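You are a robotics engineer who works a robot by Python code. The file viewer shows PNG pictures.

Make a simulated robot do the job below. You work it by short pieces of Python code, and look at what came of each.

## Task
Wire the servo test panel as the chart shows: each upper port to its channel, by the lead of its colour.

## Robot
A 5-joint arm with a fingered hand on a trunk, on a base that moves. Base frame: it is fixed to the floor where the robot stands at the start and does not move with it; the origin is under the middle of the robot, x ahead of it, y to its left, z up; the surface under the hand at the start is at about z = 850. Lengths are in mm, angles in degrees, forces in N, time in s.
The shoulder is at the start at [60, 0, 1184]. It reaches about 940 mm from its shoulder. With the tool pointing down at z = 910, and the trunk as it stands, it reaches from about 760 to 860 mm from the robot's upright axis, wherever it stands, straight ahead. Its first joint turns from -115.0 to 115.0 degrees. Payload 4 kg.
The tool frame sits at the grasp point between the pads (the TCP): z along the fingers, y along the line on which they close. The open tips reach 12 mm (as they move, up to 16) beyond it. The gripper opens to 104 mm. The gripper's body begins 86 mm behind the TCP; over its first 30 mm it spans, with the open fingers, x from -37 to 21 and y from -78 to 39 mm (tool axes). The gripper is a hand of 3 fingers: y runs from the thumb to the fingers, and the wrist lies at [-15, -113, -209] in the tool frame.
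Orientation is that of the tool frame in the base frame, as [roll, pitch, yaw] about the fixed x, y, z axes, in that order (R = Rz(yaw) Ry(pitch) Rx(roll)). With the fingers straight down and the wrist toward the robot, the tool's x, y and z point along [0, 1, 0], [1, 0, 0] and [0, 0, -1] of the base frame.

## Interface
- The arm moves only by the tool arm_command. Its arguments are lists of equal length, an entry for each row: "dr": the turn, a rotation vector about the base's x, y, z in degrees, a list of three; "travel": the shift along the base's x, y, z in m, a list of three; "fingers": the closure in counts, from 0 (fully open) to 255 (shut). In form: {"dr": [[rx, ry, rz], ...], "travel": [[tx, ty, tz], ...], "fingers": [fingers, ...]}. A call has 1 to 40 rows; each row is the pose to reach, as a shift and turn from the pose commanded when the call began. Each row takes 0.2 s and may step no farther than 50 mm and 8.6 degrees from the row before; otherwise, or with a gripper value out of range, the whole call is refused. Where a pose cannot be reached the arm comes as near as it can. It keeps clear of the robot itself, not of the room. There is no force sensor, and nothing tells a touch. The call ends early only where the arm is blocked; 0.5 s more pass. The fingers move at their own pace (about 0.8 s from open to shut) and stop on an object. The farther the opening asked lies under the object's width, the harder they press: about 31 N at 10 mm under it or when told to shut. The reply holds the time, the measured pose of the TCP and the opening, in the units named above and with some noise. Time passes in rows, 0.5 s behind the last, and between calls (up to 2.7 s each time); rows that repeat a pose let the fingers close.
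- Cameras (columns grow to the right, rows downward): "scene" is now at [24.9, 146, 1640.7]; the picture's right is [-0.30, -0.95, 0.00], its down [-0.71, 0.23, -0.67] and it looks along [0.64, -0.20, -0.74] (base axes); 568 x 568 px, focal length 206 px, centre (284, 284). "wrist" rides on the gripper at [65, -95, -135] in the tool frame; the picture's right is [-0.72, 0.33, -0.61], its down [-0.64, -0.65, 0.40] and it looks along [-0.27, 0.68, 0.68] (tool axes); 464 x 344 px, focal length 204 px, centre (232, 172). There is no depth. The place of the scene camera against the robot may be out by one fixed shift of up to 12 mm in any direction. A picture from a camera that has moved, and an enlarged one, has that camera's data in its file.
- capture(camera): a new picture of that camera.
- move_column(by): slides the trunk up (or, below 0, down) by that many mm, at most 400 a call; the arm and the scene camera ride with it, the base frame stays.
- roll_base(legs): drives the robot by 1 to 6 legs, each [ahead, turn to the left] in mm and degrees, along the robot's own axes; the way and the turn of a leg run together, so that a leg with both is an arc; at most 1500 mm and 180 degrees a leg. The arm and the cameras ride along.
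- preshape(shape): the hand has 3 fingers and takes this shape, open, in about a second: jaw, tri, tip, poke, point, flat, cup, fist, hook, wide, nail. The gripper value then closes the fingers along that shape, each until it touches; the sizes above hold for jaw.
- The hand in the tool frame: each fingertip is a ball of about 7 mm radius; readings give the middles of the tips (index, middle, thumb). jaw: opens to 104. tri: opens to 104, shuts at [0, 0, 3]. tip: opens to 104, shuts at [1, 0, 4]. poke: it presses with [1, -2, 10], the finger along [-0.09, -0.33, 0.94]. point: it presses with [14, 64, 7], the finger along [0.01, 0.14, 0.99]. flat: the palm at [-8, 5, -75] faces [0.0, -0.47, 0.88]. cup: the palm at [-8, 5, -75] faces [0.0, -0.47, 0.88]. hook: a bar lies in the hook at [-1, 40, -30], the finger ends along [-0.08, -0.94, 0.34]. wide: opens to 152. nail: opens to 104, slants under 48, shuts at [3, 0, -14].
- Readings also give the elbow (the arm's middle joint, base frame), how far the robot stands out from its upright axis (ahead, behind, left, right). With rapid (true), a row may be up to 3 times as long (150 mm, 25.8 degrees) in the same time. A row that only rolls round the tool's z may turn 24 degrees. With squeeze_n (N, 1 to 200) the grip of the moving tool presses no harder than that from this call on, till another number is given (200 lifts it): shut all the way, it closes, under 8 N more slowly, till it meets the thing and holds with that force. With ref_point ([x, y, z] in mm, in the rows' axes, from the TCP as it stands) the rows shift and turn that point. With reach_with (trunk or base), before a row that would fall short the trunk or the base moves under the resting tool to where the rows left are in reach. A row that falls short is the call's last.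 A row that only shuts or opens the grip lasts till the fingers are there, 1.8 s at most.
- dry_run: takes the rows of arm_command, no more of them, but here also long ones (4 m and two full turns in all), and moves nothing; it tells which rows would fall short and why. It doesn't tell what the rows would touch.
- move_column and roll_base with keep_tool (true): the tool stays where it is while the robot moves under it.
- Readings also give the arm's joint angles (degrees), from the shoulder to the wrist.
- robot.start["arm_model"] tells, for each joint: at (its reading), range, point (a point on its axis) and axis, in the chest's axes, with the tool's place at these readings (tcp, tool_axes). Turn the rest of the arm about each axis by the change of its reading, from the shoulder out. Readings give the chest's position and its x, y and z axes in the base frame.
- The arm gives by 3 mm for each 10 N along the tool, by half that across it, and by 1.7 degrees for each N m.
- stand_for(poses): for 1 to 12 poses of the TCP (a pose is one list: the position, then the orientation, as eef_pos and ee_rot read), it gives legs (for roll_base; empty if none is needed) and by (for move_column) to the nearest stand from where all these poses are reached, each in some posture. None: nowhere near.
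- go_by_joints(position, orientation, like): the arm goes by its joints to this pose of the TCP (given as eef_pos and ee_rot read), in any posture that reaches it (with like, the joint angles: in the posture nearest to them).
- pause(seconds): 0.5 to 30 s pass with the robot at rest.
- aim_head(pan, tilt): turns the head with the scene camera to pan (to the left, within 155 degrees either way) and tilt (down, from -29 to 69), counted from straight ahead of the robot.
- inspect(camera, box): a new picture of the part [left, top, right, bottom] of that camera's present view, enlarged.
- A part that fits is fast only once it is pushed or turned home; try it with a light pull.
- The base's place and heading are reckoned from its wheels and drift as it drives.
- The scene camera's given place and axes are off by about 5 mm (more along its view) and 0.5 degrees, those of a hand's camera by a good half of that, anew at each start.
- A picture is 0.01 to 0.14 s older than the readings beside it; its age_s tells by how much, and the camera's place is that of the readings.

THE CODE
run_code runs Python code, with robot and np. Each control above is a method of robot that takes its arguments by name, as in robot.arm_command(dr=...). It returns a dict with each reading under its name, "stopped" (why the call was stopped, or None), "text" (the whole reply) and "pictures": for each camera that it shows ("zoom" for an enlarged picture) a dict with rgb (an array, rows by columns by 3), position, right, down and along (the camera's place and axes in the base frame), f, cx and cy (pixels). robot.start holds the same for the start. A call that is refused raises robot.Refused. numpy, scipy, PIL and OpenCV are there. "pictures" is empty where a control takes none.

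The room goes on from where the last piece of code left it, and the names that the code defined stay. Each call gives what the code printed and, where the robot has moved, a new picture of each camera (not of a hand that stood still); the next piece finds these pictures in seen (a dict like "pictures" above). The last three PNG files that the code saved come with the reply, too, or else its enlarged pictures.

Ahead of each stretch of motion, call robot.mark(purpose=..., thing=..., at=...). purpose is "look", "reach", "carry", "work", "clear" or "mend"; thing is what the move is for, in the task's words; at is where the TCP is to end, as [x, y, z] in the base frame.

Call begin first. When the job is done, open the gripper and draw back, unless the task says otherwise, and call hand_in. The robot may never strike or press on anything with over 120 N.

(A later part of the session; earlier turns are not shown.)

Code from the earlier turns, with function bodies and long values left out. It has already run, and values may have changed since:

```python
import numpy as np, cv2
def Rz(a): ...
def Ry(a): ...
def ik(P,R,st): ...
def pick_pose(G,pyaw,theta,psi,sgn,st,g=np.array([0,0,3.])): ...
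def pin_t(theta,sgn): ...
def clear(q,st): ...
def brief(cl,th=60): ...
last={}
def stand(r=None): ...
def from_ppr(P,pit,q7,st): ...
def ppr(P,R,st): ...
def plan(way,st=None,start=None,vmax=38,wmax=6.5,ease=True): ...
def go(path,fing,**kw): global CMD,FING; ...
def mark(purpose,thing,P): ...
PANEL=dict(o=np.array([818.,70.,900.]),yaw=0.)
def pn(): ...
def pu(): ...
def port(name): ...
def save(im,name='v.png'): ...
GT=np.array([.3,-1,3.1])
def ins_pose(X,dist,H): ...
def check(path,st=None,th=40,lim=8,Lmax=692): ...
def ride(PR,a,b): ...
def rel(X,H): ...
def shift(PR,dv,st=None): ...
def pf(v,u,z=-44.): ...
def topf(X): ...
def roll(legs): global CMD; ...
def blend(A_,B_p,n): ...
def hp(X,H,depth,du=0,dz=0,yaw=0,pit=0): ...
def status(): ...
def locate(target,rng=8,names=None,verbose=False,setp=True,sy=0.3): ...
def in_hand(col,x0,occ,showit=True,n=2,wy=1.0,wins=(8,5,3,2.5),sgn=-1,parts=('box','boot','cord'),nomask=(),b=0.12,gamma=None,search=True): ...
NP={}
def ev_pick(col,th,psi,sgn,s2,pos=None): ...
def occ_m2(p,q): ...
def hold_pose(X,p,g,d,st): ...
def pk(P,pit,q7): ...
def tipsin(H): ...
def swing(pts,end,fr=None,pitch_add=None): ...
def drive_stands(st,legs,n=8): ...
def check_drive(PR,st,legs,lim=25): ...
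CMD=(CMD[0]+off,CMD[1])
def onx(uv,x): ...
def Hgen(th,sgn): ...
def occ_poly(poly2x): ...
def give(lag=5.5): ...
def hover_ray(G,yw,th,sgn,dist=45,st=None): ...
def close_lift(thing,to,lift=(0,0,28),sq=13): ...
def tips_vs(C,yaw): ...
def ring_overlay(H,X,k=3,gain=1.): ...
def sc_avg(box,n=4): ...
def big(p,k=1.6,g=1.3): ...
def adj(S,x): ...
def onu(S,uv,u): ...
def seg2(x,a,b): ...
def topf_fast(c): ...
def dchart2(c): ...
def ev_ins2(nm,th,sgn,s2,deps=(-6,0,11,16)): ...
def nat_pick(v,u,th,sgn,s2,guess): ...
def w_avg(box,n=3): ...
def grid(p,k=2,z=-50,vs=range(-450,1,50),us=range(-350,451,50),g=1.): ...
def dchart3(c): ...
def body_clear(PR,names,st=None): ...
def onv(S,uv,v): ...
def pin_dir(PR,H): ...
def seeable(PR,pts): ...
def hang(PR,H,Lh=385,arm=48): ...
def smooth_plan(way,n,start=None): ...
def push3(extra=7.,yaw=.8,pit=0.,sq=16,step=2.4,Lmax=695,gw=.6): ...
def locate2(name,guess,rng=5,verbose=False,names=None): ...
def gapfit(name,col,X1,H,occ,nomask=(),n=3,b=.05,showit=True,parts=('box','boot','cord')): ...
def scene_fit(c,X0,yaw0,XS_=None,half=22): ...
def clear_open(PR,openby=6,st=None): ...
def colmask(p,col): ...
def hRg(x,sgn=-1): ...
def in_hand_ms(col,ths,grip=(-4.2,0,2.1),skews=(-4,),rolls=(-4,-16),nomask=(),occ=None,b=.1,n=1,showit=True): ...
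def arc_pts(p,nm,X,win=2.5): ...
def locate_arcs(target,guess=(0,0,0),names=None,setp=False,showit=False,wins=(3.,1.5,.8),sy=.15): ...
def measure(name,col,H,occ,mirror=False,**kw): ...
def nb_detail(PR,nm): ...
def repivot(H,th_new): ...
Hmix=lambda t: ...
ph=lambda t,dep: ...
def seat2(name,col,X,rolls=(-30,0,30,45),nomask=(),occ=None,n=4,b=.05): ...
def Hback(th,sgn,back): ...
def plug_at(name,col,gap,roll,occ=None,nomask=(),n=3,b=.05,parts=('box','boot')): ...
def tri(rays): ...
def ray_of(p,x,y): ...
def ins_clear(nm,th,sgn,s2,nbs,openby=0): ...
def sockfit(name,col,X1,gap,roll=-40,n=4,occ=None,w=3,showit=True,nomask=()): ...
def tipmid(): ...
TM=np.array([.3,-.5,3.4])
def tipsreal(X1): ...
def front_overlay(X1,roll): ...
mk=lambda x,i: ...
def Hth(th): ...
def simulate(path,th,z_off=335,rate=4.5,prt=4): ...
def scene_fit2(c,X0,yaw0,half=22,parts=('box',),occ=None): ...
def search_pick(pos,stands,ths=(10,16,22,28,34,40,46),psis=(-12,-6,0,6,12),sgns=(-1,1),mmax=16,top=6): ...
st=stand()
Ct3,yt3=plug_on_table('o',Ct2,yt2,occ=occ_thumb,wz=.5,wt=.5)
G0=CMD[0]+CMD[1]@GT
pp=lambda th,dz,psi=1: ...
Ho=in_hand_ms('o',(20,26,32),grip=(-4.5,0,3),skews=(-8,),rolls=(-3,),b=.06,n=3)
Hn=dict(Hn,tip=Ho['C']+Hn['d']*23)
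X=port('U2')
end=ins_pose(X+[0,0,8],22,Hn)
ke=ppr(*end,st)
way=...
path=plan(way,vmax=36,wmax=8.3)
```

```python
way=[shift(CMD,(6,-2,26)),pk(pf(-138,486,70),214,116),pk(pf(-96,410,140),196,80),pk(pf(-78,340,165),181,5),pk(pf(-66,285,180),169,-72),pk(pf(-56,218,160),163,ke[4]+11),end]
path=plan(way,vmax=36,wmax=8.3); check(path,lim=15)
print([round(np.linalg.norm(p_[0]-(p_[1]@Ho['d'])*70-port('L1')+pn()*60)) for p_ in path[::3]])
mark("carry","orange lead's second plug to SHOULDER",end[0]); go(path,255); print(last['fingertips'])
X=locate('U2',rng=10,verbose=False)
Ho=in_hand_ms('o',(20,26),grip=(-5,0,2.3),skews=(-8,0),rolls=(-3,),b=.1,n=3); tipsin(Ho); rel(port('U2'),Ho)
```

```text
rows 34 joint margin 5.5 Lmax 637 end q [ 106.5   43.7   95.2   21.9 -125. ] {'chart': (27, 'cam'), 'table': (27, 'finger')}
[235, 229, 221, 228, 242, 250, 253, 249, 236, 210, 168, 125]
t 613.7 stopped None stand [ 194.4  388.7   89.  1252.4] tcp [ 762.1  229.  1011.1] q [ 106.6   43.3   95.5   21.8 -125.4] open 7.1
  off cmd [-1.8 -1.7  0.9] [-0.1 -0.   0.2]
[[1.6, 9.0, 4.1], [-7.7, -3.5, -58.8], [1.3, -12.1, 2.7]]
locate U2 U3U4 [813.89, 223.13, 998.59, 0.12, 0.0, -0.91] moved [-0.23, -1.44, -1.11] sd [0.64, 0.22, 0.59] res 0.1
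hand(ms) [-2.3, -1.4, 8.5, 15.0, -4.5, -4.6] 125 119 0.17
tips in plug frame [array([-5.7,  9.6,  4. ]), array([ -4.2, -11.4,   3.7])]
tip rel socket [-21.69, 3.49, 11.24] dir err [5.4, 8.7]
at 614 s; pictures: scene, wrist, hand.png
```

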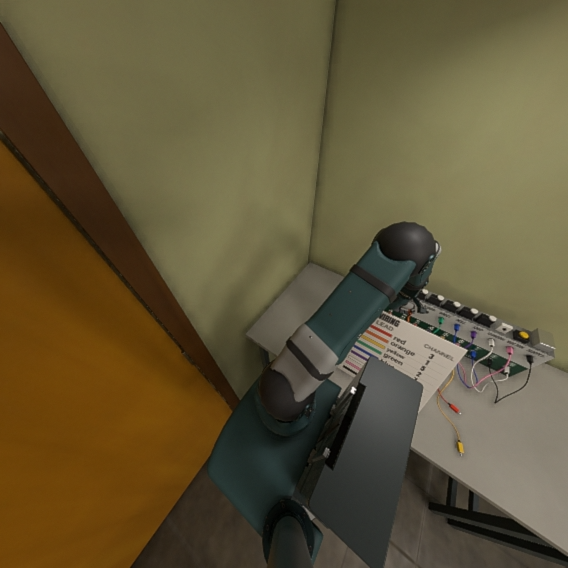

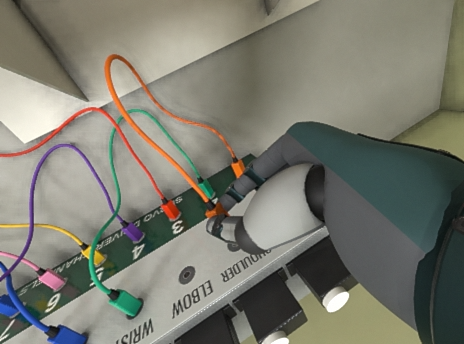

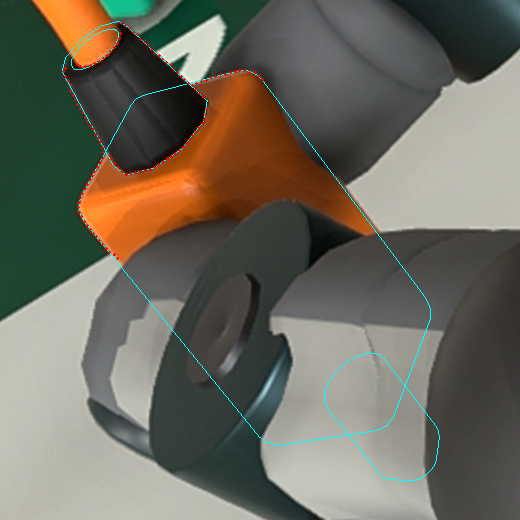

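```python
Ho=in_hand('o',Ho['x'],occ_m2,n=4,b=.1,showit=False)
for dep in (-8,0,6,12):
    PR=hp(port('U2'),Ho,dep); q=ik(*PR,st)[0]; print(dep,q.round(0),brief(clear(q,st),45))
for th in (20,24,28):
    Hx=repivot(Ho,th); PR=hp(port('U2'),Hx,10); q=ik(*PR,st)[0]; print(th,q.round(0),brief(clear(q,st),45))
XL=locate_arcs('L1',(0,0,0)); i1,x1=seat2('L1','o',XL,rolls=(-44,),occ=None); i2,x2=seat2('L2','g',port('L2')+XL-port('L1'),rolls=(-50,)); i3,x3=seat2('L3','r',port('L3')+XL-port('L1'),rolls=(-45,)); i4,x4=seat2('U4','g',port('U4')+XL-port('L1'),rolls=(-49,))
save(np.hstack([i1,i2,i3,i4]),'v.png')
```

```text
hand [-2.32, -1.4, 8.39, 14.99, -4.41, -4.58] 125 119 0.15 tip [-24.47, -3.17, 14.32] ym -1.2
-8 [ 106.   51.   80.   40. -119.] {'panel': (24, 'mid'), 'servos': (31, 'palm')}
0 [ 106.   52.   78.   41. -119.] {'panel': (16, 'mid'), 'servos': (23, 'palm')}
6 [ 106.   53.   76.   42. -119.] {'panel': (10, 'mid'), 'servos': (17, 'palm')}
12 [ 106.   54.   74.   43. -119.] {'panel': (4, 'mid'), 'servos': (11, 'palm')}
20 [ 106.   51.   81.   35. -122.] {'panel': (11, 'mid'), 'servos': (19, 'mid')}
24 [ 106.   49.   85.   29. -125.] {'panel': (14, 'mid'), 'servos': (22, 'mid')}
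28 [ 106.   48.   88.   24. -128.] {'panel': (16, 'thumb'), 'servos': (24, 'thumb')}
arcs L1 {'L1': 10, 'L2': 38, 'L3': 37, 'L4': 79, 'L5': 63, 'L6': 42, 'L7': 26, 'U2': 52, 'U3': 120, 'U4': 77, 'U5': 34} [815.18, 278.35, 898.74, 0.1, -0.07, -1.07] moved [0.63, 0.22, 0.14] sd [0.11, 0.05, 0.1] inl 471/578
seat L1 o gap 0.67 [0.1, 0.0, -1.2, 1.3, -38.2] 126 119 0.13
seat L2 g gap 0.82 [0.1, -0.0, -1.2, 0.0, -48.1] 123 116 0.15
seat L3 r gap 1.31 [0.2, -0.0, -3.7, 1.3, -45.1] 174 173 0.14
seat U4 g gap 1.68 [-0.1, -0.0, -0.3, 1.6, -48.3] 283 276 0.15
at 614 s; pictures: v.png
```

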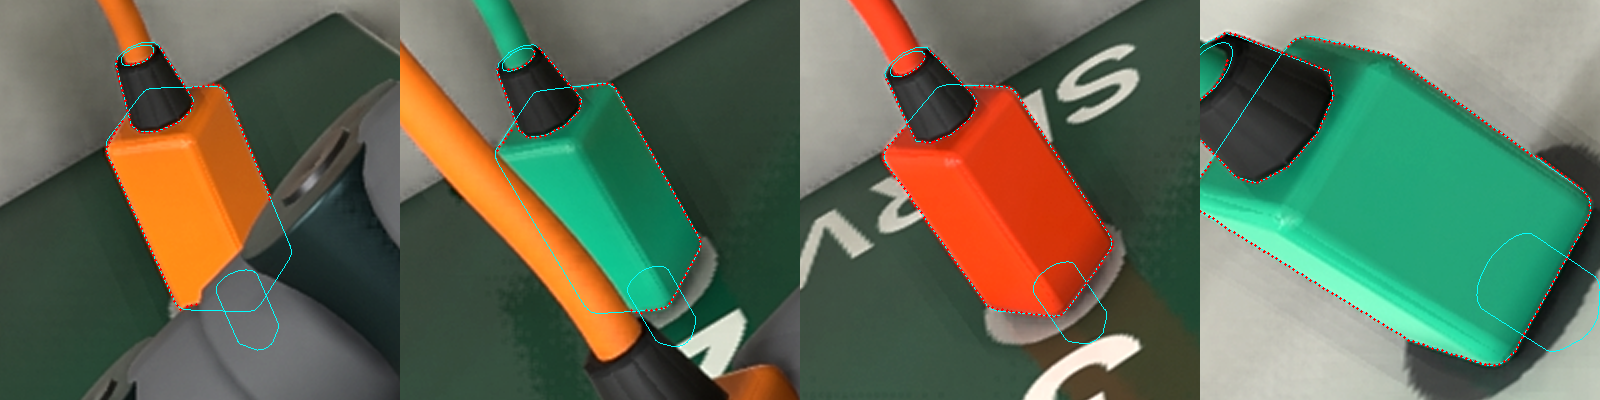

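```python
X=locate_arcs('U2',(0,0,0),setp=True)
end=hp(X,Ho,-8); path=plan([end],vmax=10,wmax=4); check(path,lim=8)
mark("carry","orange lead's second plug to SHOULDER",end[0]); go(path,255)
X=locate_arcs('U2',(0,0,0),setp=True)
Ho=in_hand('o',Ho['x'],occ_m2,n=4,b=.1); rel(port('U2'),Ho); tipsin(Ho)
```

```text
arcs U2 {'L1': 10, 'L2': 38, 'L3': 38, 'L4': 79, 'L5': 63, 'L6': 41, 'L7': 23, 'U2': 52, 'U3': 119, 'U4': 75, 'U5': 34} [814.03, 223.19, 998.64, 0.1, -0.07, -1.07] moved [0.14, 0.06, 0.04] sd [0.1, 0.05, 0.09] inl 466/572
rows 5 joint margin 5.6 Lmax 579 end q [ 106.1   50.6   80.3   39.5 -119.3] {'chart': (32, 'cam'), 'panel': (24, 'mid'), 'servos': (31, 'palm')}
t 615.4 stopped None stand [ 194.6  388.8   89.  1252.4] tcp [ 777.1  227.4 1003.6] q [ 106.3   50.4   80.6   39.4 -119.5] open 7.1
  off cmd [-1.5 -1.9  0. ] [-0.1  0.  -0.2]
arcs U2 {'L2': 26, 'L3': 34, 'L4': 78, 'L5': 42, 'L6': 26, 'U2': 50, 'U3': 120, 'U4': 67} [813.95, 223.68, 999.61, 0.06, 0.07, -0.88] moved [-0.07, 0.49, 0.97] sd [0.11, 0.06, 0.13] inl 370/443
hand [-2.36, -1.36, 8.45, 14.85, -4.52, -4.38] 125 118 0.18 tip [-24.52, -3.18, 14.32] ym -1.2
tip rel socket [-7.87, -0.49, -0.97] dir err [0.0, 0.2]
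tips in plug frame [array([-5.7,  9.7,  3.9]), array([ -4.2, -11.4,   3.8])]
at 615 s; pictures: scene, wrist, hand.png
```

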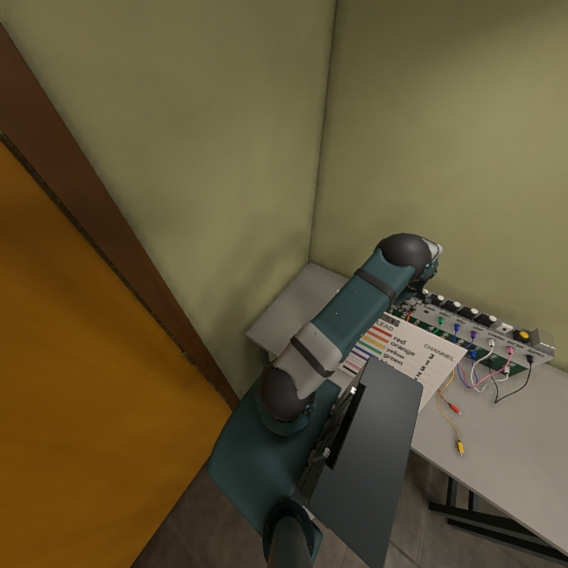

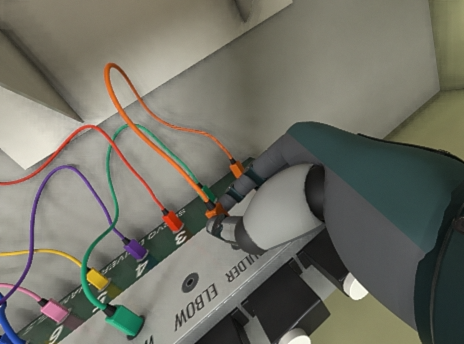

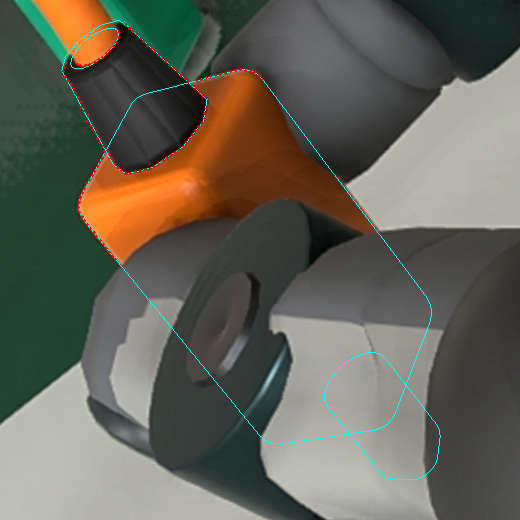

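```python
INS=dict(X=port('U2').copy(),H=Ho,name='U2',col='o',occ=occ_m2,thing="orange plug into SHOULDER",kw=dict(n=4,b=.1),lim=2)
X=INS['X']; path=[hp(X,Ho,d,yaw=.3) for d in (-5,-2.5,-.5,1.5,4,6.5)]; check(path,lim=5)
mark("work",INS['thing'],hp(X,Ho,10)[0]); go(path,255); status()
xs,Cs,Rs=sockfit('U2','o',INS['X1'],6.5,roll=-47,occ=occ_m2)
```

```text
rows 6 joint margin 5.9 Lmax 593 end q [ 105.8   52.7   76.    41.9 -119.2] {'panel': (10, 'mid'), 'servos': (17, 'palm')}
t 616.8 stopped None stand [ 193.5  387.8   89.  1251.9] tcp [ 790.3  228.3 1003.9] q [ 105.9   52.3   76.6   41.8 -119.5] open 7.2
  off cmd [-2.7 -1.2 -0.7] [-0.   0.1  0.1]
arcs U2 {'L1': 30, 'L2': 51, 'L3': 33, 'L4': 72, 'L5': 41, 'L6': 26, 'L7': 6, 'U2': 23, 'U3': 120, 'U4': 53} [815.63, 222.7, 999.62, 0.04, -0.08, -0.99] moved [1.68, -0.98, 0.01] sd [0.07, 0.05, 0.09] inl 383/455
hand [-1.17, -1.0, 8.53, 18.29, -4.76, -1.98] 131 129 0.17 tip [-22.93, -2.9, 15.73] ym -1.2
tip rel socket [3.62, -0.07, -1.45] dir err [-2.2, -2.4]
  lag [ 1.7 -1.   0. ] tips [1.6, 9.0, 4.1] [2.7, -12.0, 1.5]
sockfit gap 7.03 lat [0.06, -0.02] yaw -2.2 pitch(up) -2.3 roll -43.8 120 120 0.18 [[-4.1, 10.3, 2.8], [-4.2, -10.8, 4.1]]
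at 617 s; pictures: scene, wrist, hand.png
```

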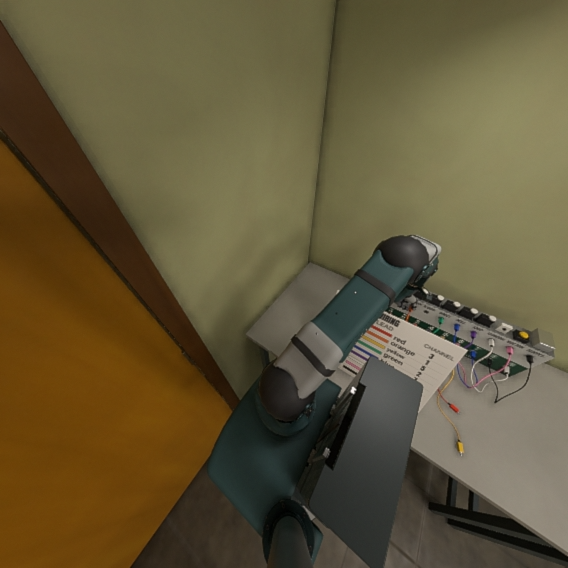

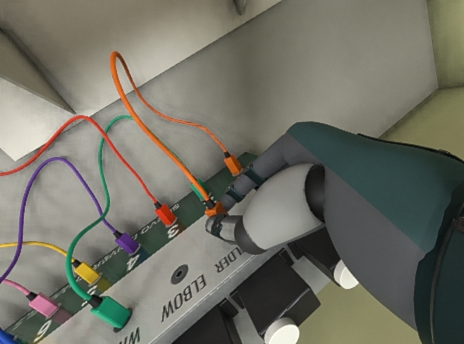

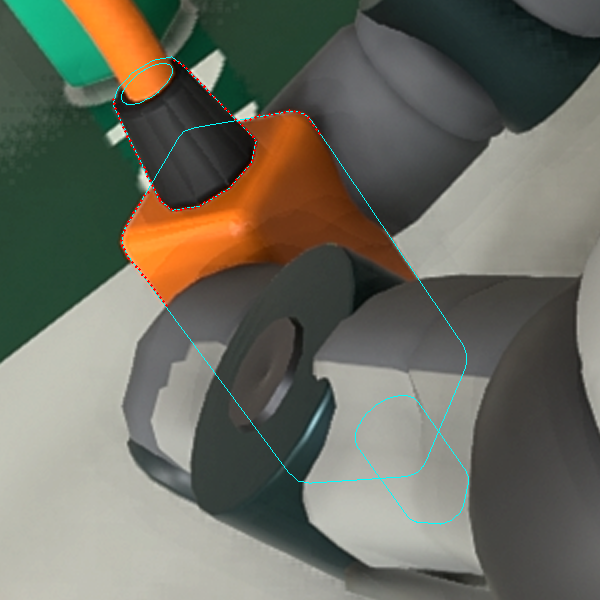

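```python
def H_from(Cs,Rs):
    C=CMD[1].T@(Cs-CMD[0]); R=CMD[1].T@Rs; return dict(C=C,R=R,d=R[:,0],tip=C+R[:,0]*23)
def step_push(name,col,X1,Cs,Rs,gap,adv,occ,roll,gu=-.1,gz=-.05,n=3,lim=3,**kw):
    H_=H_from(Cs,Rs); d0=10-gap
    path=[hp(X1,H_,d0+adv*t,du=gu*adv*t,dz=gz*adv*t) for t in np.linspace(0,1,n+1)[1:]]; check(path,lim=lim)
    go(path,255,**kw); print(last['fingertips'])
    Xn=locate_arcs(name,Rz(-PANEL['yaw'])@(X1-port(name))+np.array([min(2,adv*.3),0,0]))
    return (Xn,)+sockfit(name,col,Xn,max(0,gap-adv*.5),roll=roll,occ=occ)
X1,xs,Cs,Rs=step_push('U2','o',INS['X1'],Cs,Rs,7.0,5.0,occ_m2,-44)
```

```text
rows 3 joint margin 6.3 Lmax 587 end q [ 105.7   52.1   77.8   38.2 -121.3] {'panel': (8, 'mid'), 'servos': (16, 'mid')}
t 617.8 stopped None stand [ 193.2  387.9   89.  1251.9] tcp [ 792.1  227.7 1004.5] q [ 105.9   51.5   79.    37.9 -121.6] open 7.6
  off cmd [-5.4 -0.4  1.1] [0.  0.2 0. ]
[[1.6, 9.0, 4.1], [-7.7, -3.5, -58.8], [3.2, -12.1, 1.8]]
arcs U2 {'L1': 35, 'L2': 52, 'L3': 34, 'L4': 74, 'L5': 39, 'L6': 27, 'L7': 9, 'U2': 9, 'U3': 120, 'U4': 60} [817.73, 222.55, 999.66, 0.02, -0.17, -0.83] moved [3.78, -1.12, 0.05] sd [0.07, 0.05, 0.08] inl 385/459
sockfit gap 5.59 lat [-0.03, -0.14] yaw 0.8 pitch(up) 0.6 roll -44.2 123 120 0.18 [[-2.6, 10.3, 2.7], [-3.1, -11.0, 3.8]]
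at 618 s; pictures: scene, wrist, hand.png
```

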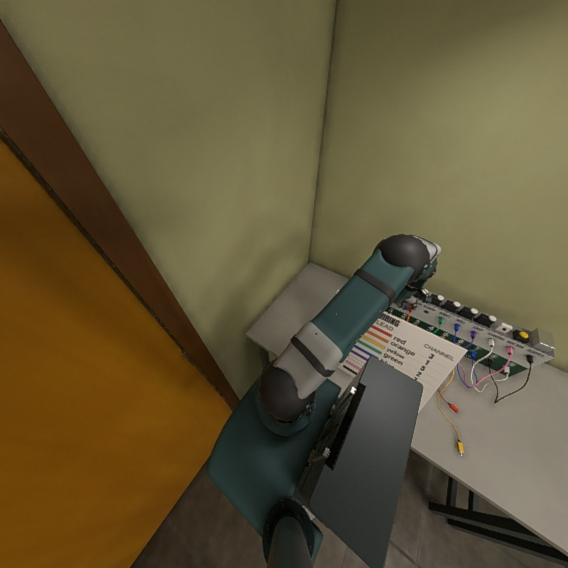

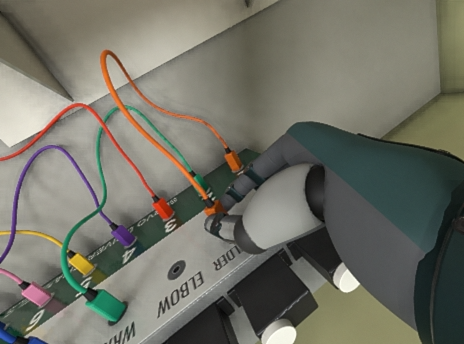

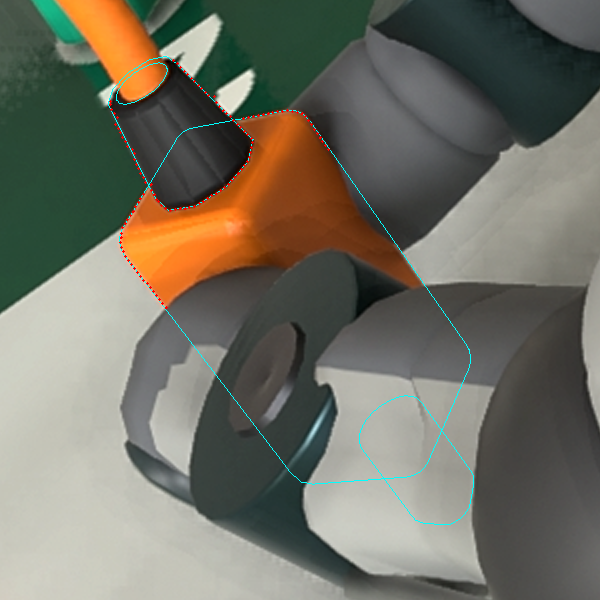

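```python
X1,xs,Cs,Rs=step_push('U2','o',X1,Cs,Rs,5.6,5.0,occ_m2,-44,gu=-.05,gz=0,lim=2,squeeze_n=15)
```

```text
rows 3 joint margin 6.4 Lmax 595 end q [ 105.5   53.2   75.2   40.3 -120.4] {'panel': (2, 'mid'), 'servos': (10, 'mid')}
t 618.8 stopped None stand [ 192.6  389.9   89.  1251.6] tcp [ 796.8  227.7 1003.5] q [ 105.7   52.7   76.5   39.8 -120.8] open 7.6
  off cmd [-5.9 -0.4 -0.2] [-0.1  0.3  0.1]
[[1.2, 9.0, 4.2], [-7.7, -3.5, -58.8], [4.9, -10.8, 2.0]]
arcs U2 {'L1': 34, 'L2': 48, 'L3': 33, 'L4': 74, 'L5': 37, 'L6': 18, 'L7': 11, 'U3': 120, 'U4': 50} [817.92, 222.03, 1000.47, 0.01, -0.28, -1.03] moved [3.97, -1.65, 0.86] sd [0.06, 0.05, 0.08] inl 366/425
sockfit gap 2.58 lat [0.06, -0.13] yaw -1.8 pitch(up) 2.9 roll -41.4 130 128 0.17 [[-1.0, 10.1, 2.2], [-2.4, -10.1, 3.5]]
at 619 s; pictures: scene, wrist, hand.png
```

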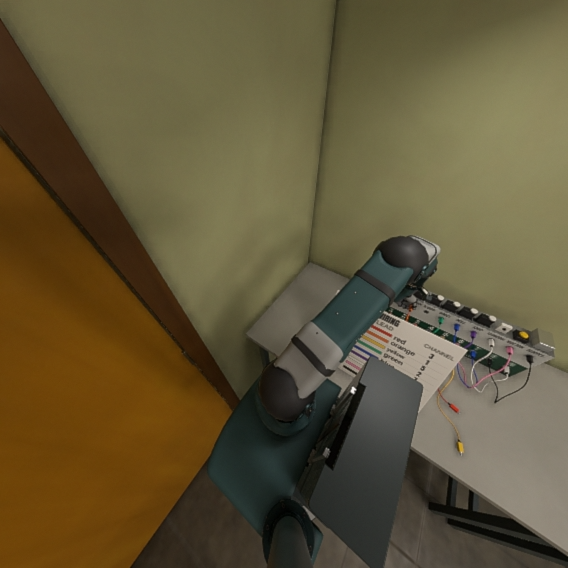

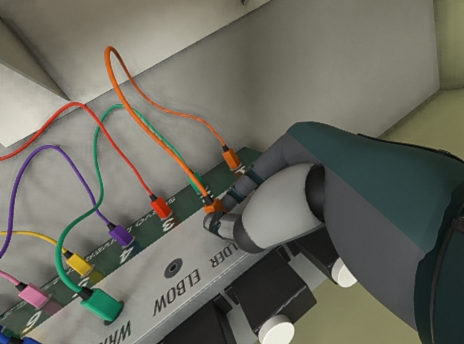

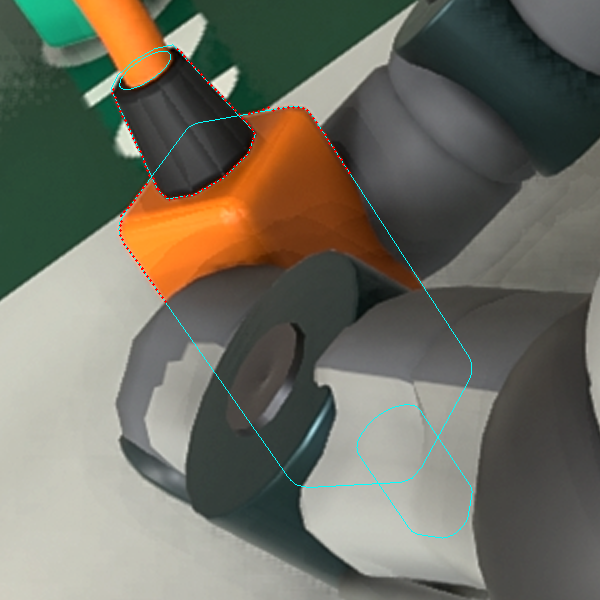

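```python
H_=H_from(Cs,Rs); mid=tipmid(); print('theta',np.degrees(np.arctan2(H_['d'][2],-H_['d'][0])))
Rr=Ry(3.5); H2=dict(C=mid+Rr@(H_['C']-mid),d=Rr@H_['d']); H2['tip']=H2['C']+H2['d']*23; print('theta',np.degrees(np.arctan2(H2['d'][2],-H2['d'][0])))
path=[hp(X1,H2,7.42+a_,du=-.1,dz=.3) for a_ in (1.2,2.6,4.0)]; check(path,lim=-1)
go(path,255); print(last['fingertips'])
X1=locate_arcs('U2',(4.5,-1.6,.8)); xs,Cs,Rs=sockfit('U2','o',X1,1,roll=-42,occ=occ_m2)
```

```text
theta 16.332617578627804
theta 19.832617578627808
rows 3 joint margin 6.3 Lmax 598 end q [ 105.7   53.6   74.4   40.9 -124.7] {'panel': (1, 'mid'), 'servos': (9, 'mid')}
t 619.8 stopped None stand [ 193.   390.    89.  1251.6] tcp [ 803.7  227.4 1005.9] q [ 105.7   52.9   75.7   40.2 -124.6] open 7.5
  off cmd [-2.7 -0.2  1. ] [-0.1 -0.1 -0.1]
[[13.5, 6.5, 3.6], [-7.7, -3.5, -58.8], [3.7, -13.0, 3.2]]
arcs U2 {'L2': 22, 'L5': 21, 'U2': 21, 'U3': 19, 'U4': 10} [815.23, 223.42, 1005.3, -0.16, -0.28, -0.77] moved [1.28, -0.26, 5.69] sd [0.24, 0.16, 0.36] inl 29/93
sockfit gap -2.87 lat [0.04, -0.0] yaw 7.5 pitch(up) 26.5 roll -19.2 13 10 0.28 [[-12.6, 4.3, 2.2], [3.2, -10.0, 6.7]]
at 620 s; pictures: scene, wrist, hand.png
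```

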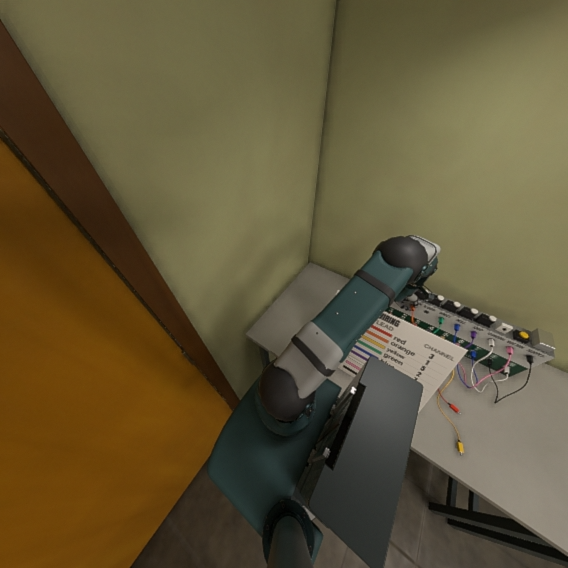

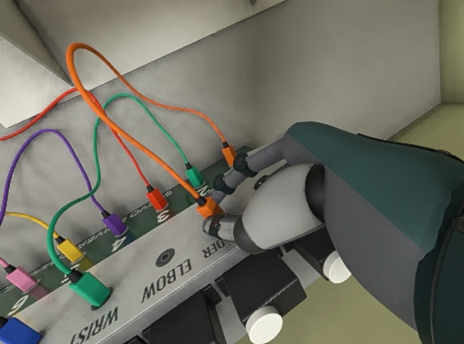

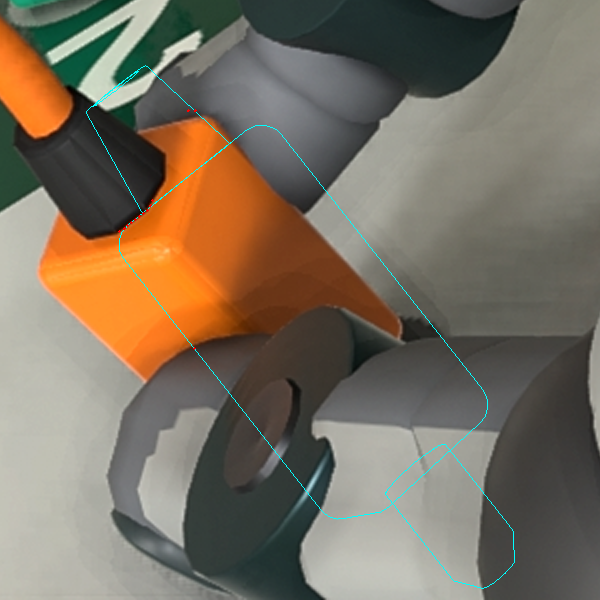

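```python
X1=locate_arcs('U2',(1,-1.3,-.5)); X1=locate_arcs('U2',Rz(-PANEL['yaw'])@(X1-port('U2')))
xs,Cs,Rs=sockfit('U2','o',X1,3,roll=-42,occ=None); print(tipsreal(X1))
```

```text
arcs U2 {'L1': 15, 'L2': 53, 'L3': 31, 'L4': 74, 'L5': 34, 'L6': 11, 'U2': 15, 'U3': 120, 'U4': 45, 'U5': 29} [814.98, 221.94, 998.85, 0.03, 0.1, -0.7] moved [1.02, -1.74, -0.77] sd [0.06, 0.05, 0.09] inl 359/427
arcs U2 {'L1': 16, 'L2': 54, 'L3': 31, 'L4': 71, 'L5': 37, 'L6': 13, 'U2': 15, 'U3': 120, 'U4': 45, 'U5': 28} [814.97, 221.93, 998.83, 0.03, 0.1, -0.7] moved [1.02, -1.75, -0.78] sd [0.06, 0.05, 0.09] inl 361/430
sockfit gap 0.45 lat [-0.73, 0.11] yaw 10.3 pitch(up) -7.5 roll 37.7 154 140 0.25 [[-5.7, 2.9, -9.4], [1.8, 2.8, 11.1]]
[[-20.9, 3.6, -3.0], [-9.2, -7.0, 12.0]]
at 620 s; pictures: hand.png
```

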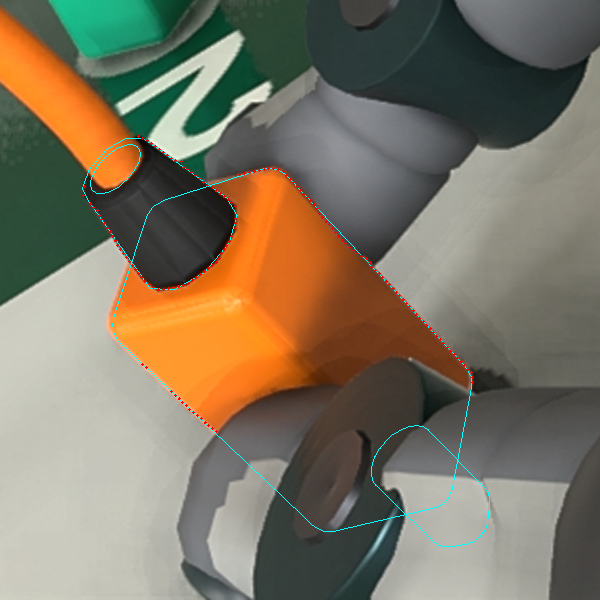

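```python
Pb=X1-pn()*(1.5+26+7.5)+np.array([-.8,0,0])-pu()*.3+np.array([0,0,.3])
tgt=hold_pose(Pb,pn(),TM,pin_t(25,-1),stand()); print(Rz(-PANEL['yaw'])@(tgt[0]-CMD[0]))
a=shift(CMD,-pn()*1.5)
path=[a,shift(a,-pn()*2)]+blend(shift(a,-pn()*2),tgt,4); check(path,lim=0); mark("mend","orange plug in SHOULDER",tgt[0]); go([a],203,squeeze_n=8); go(path[1:],205); print(last['fingertips'],last['chest axes'][2])
X1=locate_arcs('U2',(0,-1,-.5)); xs,Cs,Rs=sockfit('U2','o',X1,2,roll=-50); print(tipsreal(X1))
front_overlay(X1,xs[5])
```

```text
[-28.3  -3.2  -3.9]
rows 6 joint margin 5.3 Lmax 596 end q [ 106.7   46.4   91.9   21.  -123.7] {'chart': (25, 'cam'), 'panel': (2, 'mid'), 'servos': (10, 'mid')}
t 620.6 stopped None stand [ 193.   388.2   89.  1251.7] tcp [ 803.4  225.  1004.6] q [ 105.8   52.8   75.9   40.1 -124.9] open 21.7
  off cmd [-1.5 -2.6 -0.3] [-0.1 -0.1  0.2]
t 622.2 stopped None stand [ 193.1  388.3   89.  1251.8] tcp [ 777.6  222.1 1002.3] q [ 106.8   46.    92.5   20.6 -123.7] open 18.4
  off cmd [-0.5 -2.6  1.3] [-0.  -0.1 -0.1]
[[-0.1, 18.4, 5.0], [-8.6, -3.7, -48.1], [-0.3, -19.1, 3.2]] [0.0, -0.0001, 1.0]
arcs U2 {'L1': 22, 'L2': 41, 'L3': 38, 'L4': 78, 'L5': 61, 'L6': 40, 'L7': 23, 'U2': 17, 'U3': 120, 'U4': 78, 'U5': 36} [813.23, 224.26, 998.51, 0.04, 0.09, -0.79] moved [-0.72, 0.58, -1.1] sd [0.08, 0.05, 0.07] inl 464/554
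sockfit gap 1.28 lat [-0.19, 0.07] yaw 1.2 pitch(up) 2.1 roll -52.6 120 120 0.14 [[-19.0, 16.5, 0.6], [-19.1, -21.0, -2.0]]
[[-33.0, 9.6, -13.9], [-33.6, -15.2, 14.3]]
at 622 s; pictures: scene, wrist, hand.png, a.png
```

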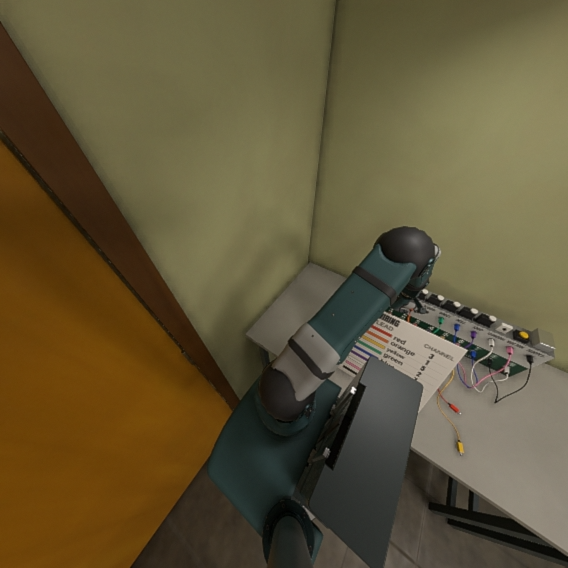

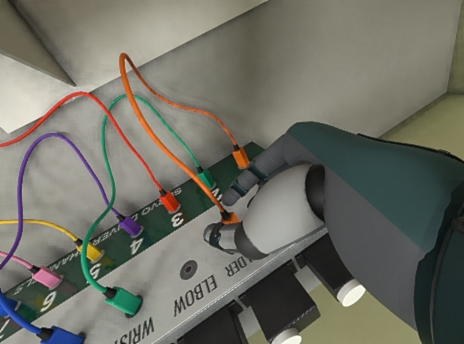

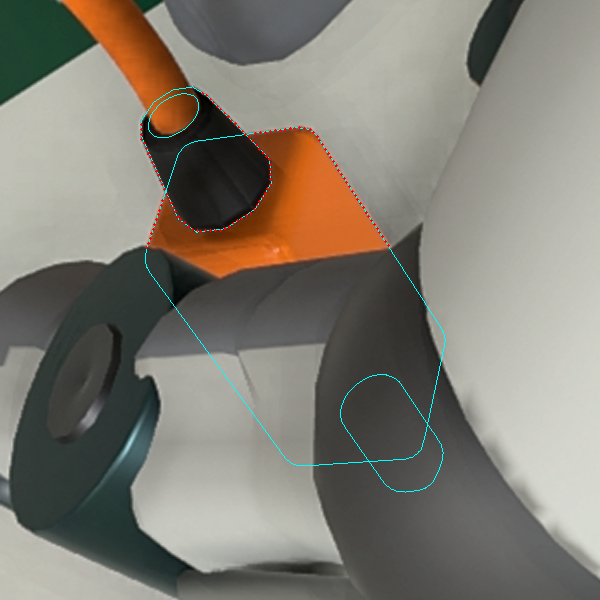

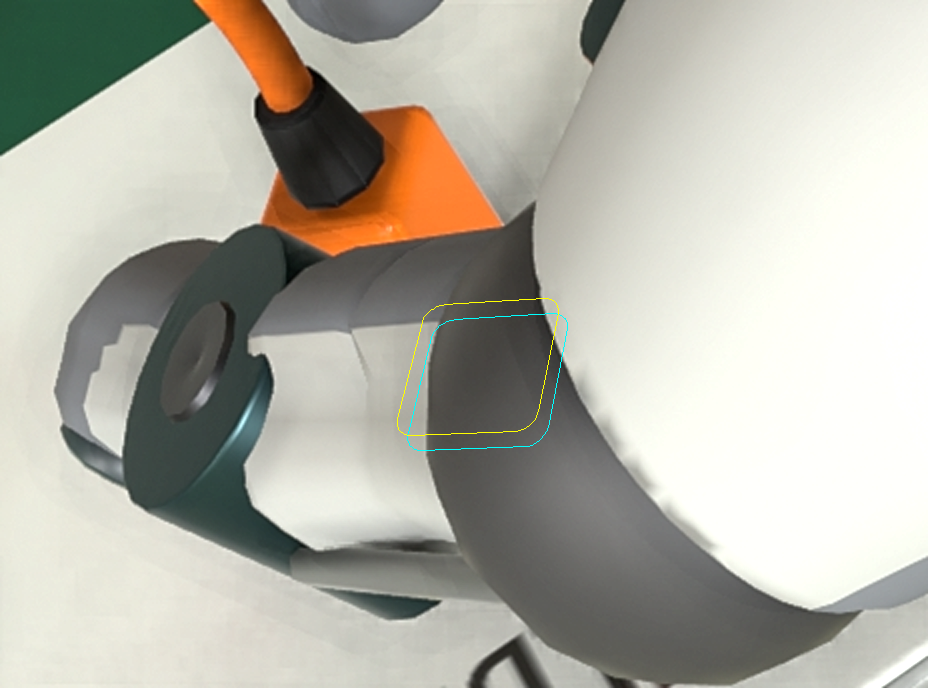

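```python
a=shift(CMD,-pn()*.8+pu()*3.4+np.array([0,0,-1.2])); mark("work","orange plug into SHOULDER",shift(a,pn()*9)[0])
go([a],205); go([a],255,squeeze_n=10); print(last['fingertips'])
t=last['fingertips']; assert t[0][1]-t[2][1]<22
path=[shift(a,pn()*d+pu()*u_+np.array([0,0,z_])) for d,u_,z_ in ((2,0,0),(4.3,.4,.3),(6.6,.9,.6),(8.8,1.3,.8))]; check(path,lim=5)
go(path,255); print(last['fingertips'],last['chest axes'][2])
X1=locate_arcs('U2',(4,-1,-.5)); print(tipsreal(X1)); front_overlay(X1,-50)
```

```text
t 622.8 stopped None stand [ 193.   388.5   89.  1251.8] tcp [ 776.5  226.2 1000.1] q [ 106.4   46.    93.1   20.2 -123.9] open 18.3
  off cmd [-0.8 -1.9  0.3] [-0.1 -0.   0. ]
t 623.9 stopped None stand [ 192.8  388.4   89.  1251.8] tcp [ 776.2  226.2 1000.3] q [ 106.4   45.9   93.1   20.2 -123.9] open 0.0
  off cmd [-1.1 -1.9  0.5] [-0.1 -0.   0. ]
[[0.6, 5.4, 5.2], [-9.4, -4.0, -50.5], [0.4, -10.7, 4.6]]
rows 4 joint margin 5.8 Lmax 542 end q [ 105.9   47.2   90.5   21.7 -123.6] {'chart': (26, 'cam'), 'panel': (24, 'mid'), 'servos': (32, 'mid')}
t 625.2 stopped None stand [ 192.1  389.    89.  1252.2] tcp [ 781.   228.5 1002.2] q [ 106.2   46.5   91.7   21.4 -123.5] open 0.0
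  off cmd [-5.1 -0.9  1.6] [-0.1  0.2 -0.4]
[[2.5, 6.0, 4.7], [-8.8, -2.7, -58.5], [2.1, -9.8, 4.7]] [-0.0012, 0.0005, 1.0]
arcs U2 {'L1': 36, 'L2': 43, 'L3': 38, 'L4': 79, 'L5': 63, 'L6': 34, 'L7': 25, 'U2': 16, 'U3': 120, 'U4': 83, 'U5': 31} [818.63, 223.47, 998.99, -0.08, -0.17, -0.56] moved [4.68, -0.21, -0.62] sd [0.08, 0.05, 0.07] inl 498/568
[[-32.9, 5.8, -6.4], [-32.4, -5.0, 5.1]]
at 625 s; pictures: scene, wrist, a.png
```

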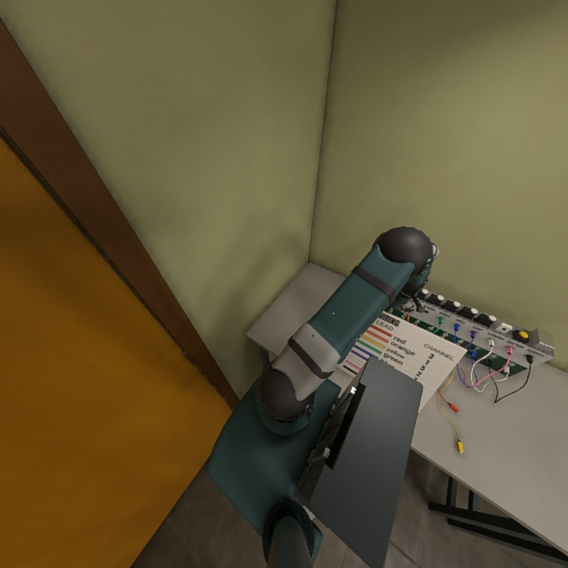

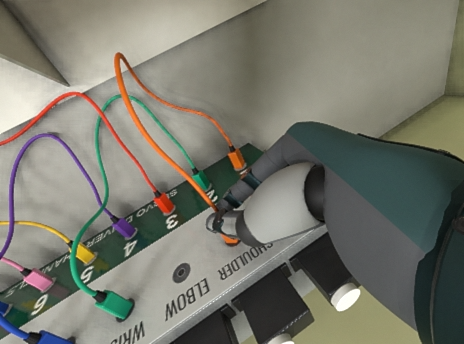

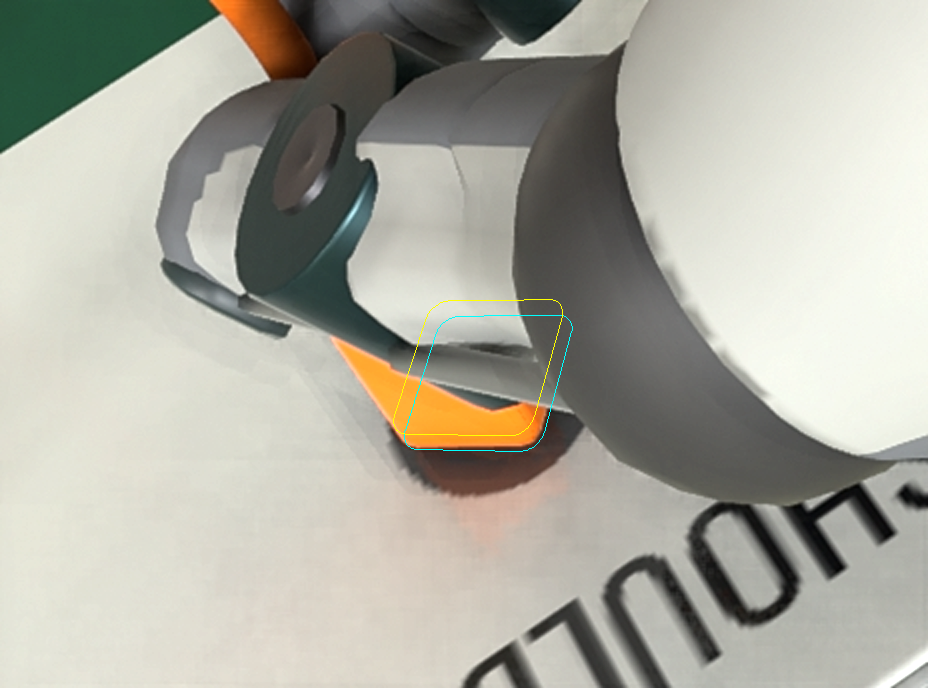

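```python
a=shift(CMD,pn()*1.3); path=[a,a]+[shift(a,-pn()*d+pu()*u_+np.array([0,0,z_])) for d,u_,z_ in ((2.7,0,-.1),(5.7,-.3,-.3),(8.4,-.6,-.5),(10.5,-.8,-.6))]
mark("work","light pull on orange plug",path[-1][0]); go(path,255); print(last['fingertips'],last['chest axes'][2])
X1=locate_arcs('U2',(-1.5,0,-.7)); print(tipsreal(X1)); front_overlay(X1,-50)
```

```text
t 626.7 stopped None stand [ 194.3  389.3   89.  1252.9] tcp [ 777.8  226.7 1000.5] q [ 106.4   45.8   93.1   20.2 -123.9] open 0.0
  off cmd [ 0.9 -2.   0.5] [-0.2 -0.2  0.2]
[[1.5, 6.4, 5.0], [-8.8, -2.7, -58.5], [1.9, -8.6, 3.2]] [0.0005, -0.0002, 1.0]
arcs U2 {'L1': 35, 'L2': 48, 'L3': 38, 'L4': 79, 'L5': 60, 'L6': 37, 'L7': 25, 'U2': 12, 'U3': 120, 'U4': 80, 'U5': 33} [811.8, 223.7, 998.42, 0.18, 0.13, -1.05] moved [-2.15, 0.02, -1.19] sd [0.08, 0.05, 0.07] inl 492/567
[[-34.2, 5.3, -6.6], [-35.3, -4.1, 5.2]]
at 627 s; pictures: scene, wrist, a.png
```

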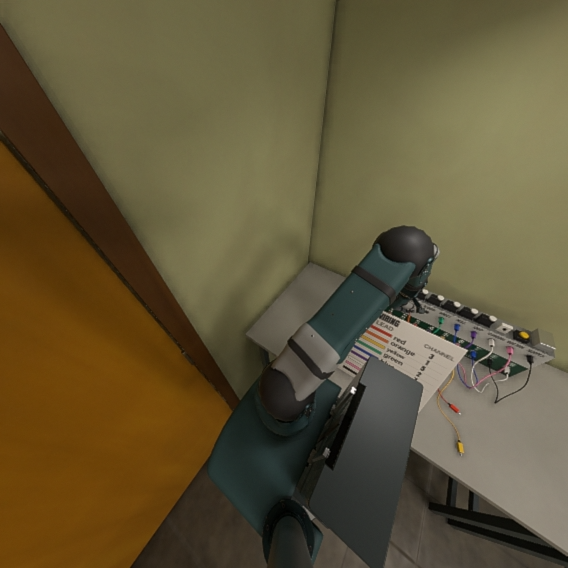

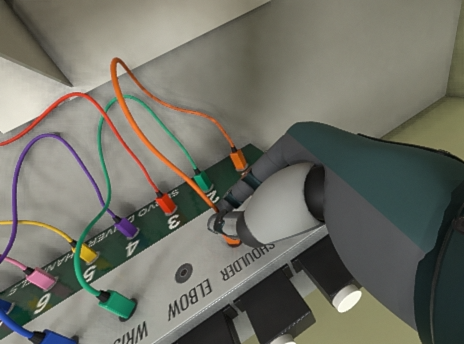

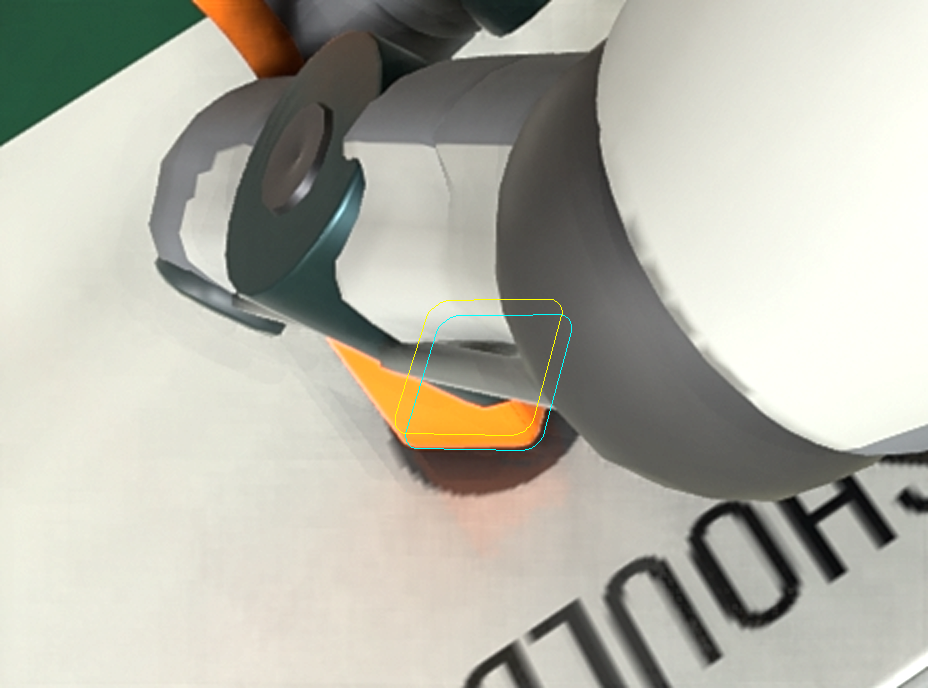

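```python
print(NP['rt'],NP['y'])
for uu in (170,187,205,225):
    s2=(190,uu,55,1252); print('u',uu)
    for psi in (-6,0,6): print('   psi',psi,[ev_pick('r',th,psi,-1,s2,NP['rt']) for th in (24,30)])
    print('   ',[ev_pick('y',th,0,1,s2) for th in (30,36)]); print('   ',ins_clear('U3',32,1,s2,['U4']),'|',ev_ins2('U1',28,-1,s2))
```

```text
(array([-247.2,  -94.5]), np.float64(251.2725406764505)) (array([-364.5, -119.5]), 193)
u 170
   psi -6 ["r mis   9.5 L 341 mar  13 chart (19, 'cam')", "r mis  15.3 L 338 mar  13 chart (22, 'cam')"]
   psi 0 ["r mis  12.6 L 348 mar  14 chart (21, 'cam')", "r mis  18.4 L 343 mar  14 chart (22, 'flange')"]
   psi 6 ["r mis  16.5 L 357 mar  16 chart (24, 'cam')", "r mis  22.5 L 350 mar  15 chart (21, 'flange')"]
    ["y mis  -1.0 L 556 mar  12 chart (85, 'knuckle')", "y mis  -5.1 L 573 mar  12 chart (87, 'knuckle')"]
    U3 L457 m33 ch(30, 'flange') pa(12, 'finger') roll -142 {'U4': (7, 9)} {'U4': (7, 5)} | U1 L499 m42 ch(22, 'cam') pa(13, 'mid')
u 187
   psi -6 ["r mis   7.7 L 349 mar  15 chart (15, 'cam')", "r mis  13.4 L 347 mar  14 chart (18, 'cam')"]
   psi 0 ["r mis  10.7 L 356 mar  16 chart (18, 'cam')", "r mis  16.6 L 351 mar  15 chart (19, 'flange')"]
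   psi 6 ["r mis  14.7 L 366 mar  18 chart (20, 'cam')", "r mis  20.6 L 359 mar  16 chart (18, 'flange')"]
    ["y mis  -2.9 L 568 mar  10 chart (86, 'knuckle')", "y mis  -7.0 L 585 mar  10 chart (89, 'knuckle')"]
    U3 L459 m33 ch(30, 'flange') pa(12, 'finger') roll -143 {'U4': (7, 10)} {'U4': (7, 5)} | U1 L496 m41 ch(22, 'cam') pa(13, 'mid')
u 205
   psi -6 ["r mis   5.9 L 358 mar  16 chart (11, 'cam')", "r mis  11.5 L 356 mar  16 chart (14, 'cam')"]
   psi 0 ["r mis   8.9 L 366 mar  18 chart (14, 'cam')", "r mis  14.7 L 361 mar  17 chart (16, 'flange')"]
   psi 6 ["r mis  12.8 L 376 mar  18 chart (17, 'cam')", "r mis  18.8 L 368 mar  18 chart (16, 'flange')"]
    ["y mis  -4.8 L 582 mar   8 chart (88, 'knuckle')", "y mis  -8.9 L 599 mar   8 chart (90, 'knuckle')"]
    U3 L462 m34 ch(30, 'flange') pa(12, 'finger') roll -144 {'U4': (8, 11)} {'U4': (8, 6)} | U1 L494 m41 ch(22, 'cam') pa(13, 'mid')
u 225
   psi -6 ["r mis   3.9 L 369 mar  16 chart (7, 'cam')", "r mis   9.6 L 366 mar  16 chart (10, 'cam')"]
   psi 0 ["r mis   6.9 L 377 mar  16 chart (10, 'cam')", "r mis  12.7 L 372 mar  17 chart (13, 'flange')"]
   psi 6 ["r mis  10.8 L 388 mar  17 chart (13, 'cam')", "r mis  16.8 L 380 mar  17 chart (13, 'flange')"]
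    ["y mis  -6.7 L 597 mar   6 chart (89, 'knuckle')", "y mis -10.8 L 614 mar   6 chart (92, 'knuckle')"]
    U3 L466 m35 ch(30, 'flange') pa(12, 'finger') roll -145 {'U4': (8, 11)} {'U4': (8, 7)} | U1 L493 m41 ch(23, 'cam') pa(13, 'mid')
at 627 s; pictures: none, as the robot has not moved
```

```python
st=stand(); legs=[[-199,0],[0,50.5-st[2]]]; s2=drive_stands(st,legs)[-1]; print(s2)
Cr=pf(*NP['rt'][0],-43.7); yr=NP['rt'][1]+PANEL['yaw']
hov2=pick_pose(Cr+Rz(yr)@np.array([-3.5,0,41]),yr,29,-3,-1,s2,GT)[:2]; k2=ppr(*hov2,s2); print(k2)
Pp=pf(-200,-135,300); pre2=(Pp,from_ppr(Pp,k2[3]+10,k2[4]-8,s2)); pre=ride(pre2,s2,st); print(topf(pre[0]),ik(*pre,st)[0])
check_drive(pre,st,legs)
a=shift(CMD,pn()*1.0); b0=shift(a,-a[1][:,2]*7); b=shift(a,-a[1][:,2]*22+pn()*2); kb=ppr(*b,st); print(kb[3:])
way=[b]+swing([pf(-48,205,190),pf(-95,255,285)],pre,fr=[.05,.5],pitch_add=[6,4])+[pre]
path=[b0]+plan(way,start=b0,vmax=40,wmax=7.5); check(path,lim=12)
mark("clear","orange plug in SHOULDER",b[0]); go([a],200)
mark("reach","red lead's free plug",hov2[0]); go(path,196)
roll(legs); st=stand()
```

```text
(np.float64(190.97225917769967), np.float64(190.36641447301972), np.float64(50.50000000000002), np.float64(1252.9))
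[565.8 -28.4 899.8 131.8 -40.5]
[-129.6  383.7  300. ] [ 87.8   4.9 121.8  15.1 -48.5]
drive ends [ 191.   190.4   50.5 1252.9] axis-leg min 423 max u 364 {}
[ 159.3 -123.7]
rows 15 joint margin 6.0 Lmax 535 end q [ 87.8   4.9 121.8  15.1 -48.5] {'chart': (25, 'cam'), 'panel': (35, 'mid')}
t 627.3 stopped None stand [ 193.8  389.2   89.  1252.8] tcp [ 775.   226.3 1000.8] q [ 106.4   45.9   93.1   20.2 -123.9] open 7.7
  off cmd [-2.8 -2.3  0.8] [-0.1 -0.1 -0. ]
t 630.9 stopped None stand [ 194.3  388.2   89.  1252.2] tcp [ 685.7  440.6 1199.8] q [ 87.9   4.7 121.8  15.2 -48.8] open 23.6
  off cmd [-1.3 -3.4  0.2] [-0.2  0.1  0.1]
t 634.4 stopped None stand [ 190.2  188.9   50.5 1251.8] tcp [ 608.2  -76.2 1198.4] q [ 87.9   4.6 122.   15.1 -48.8] open 23.6
at 634 s; pictures: scene, wrist
```

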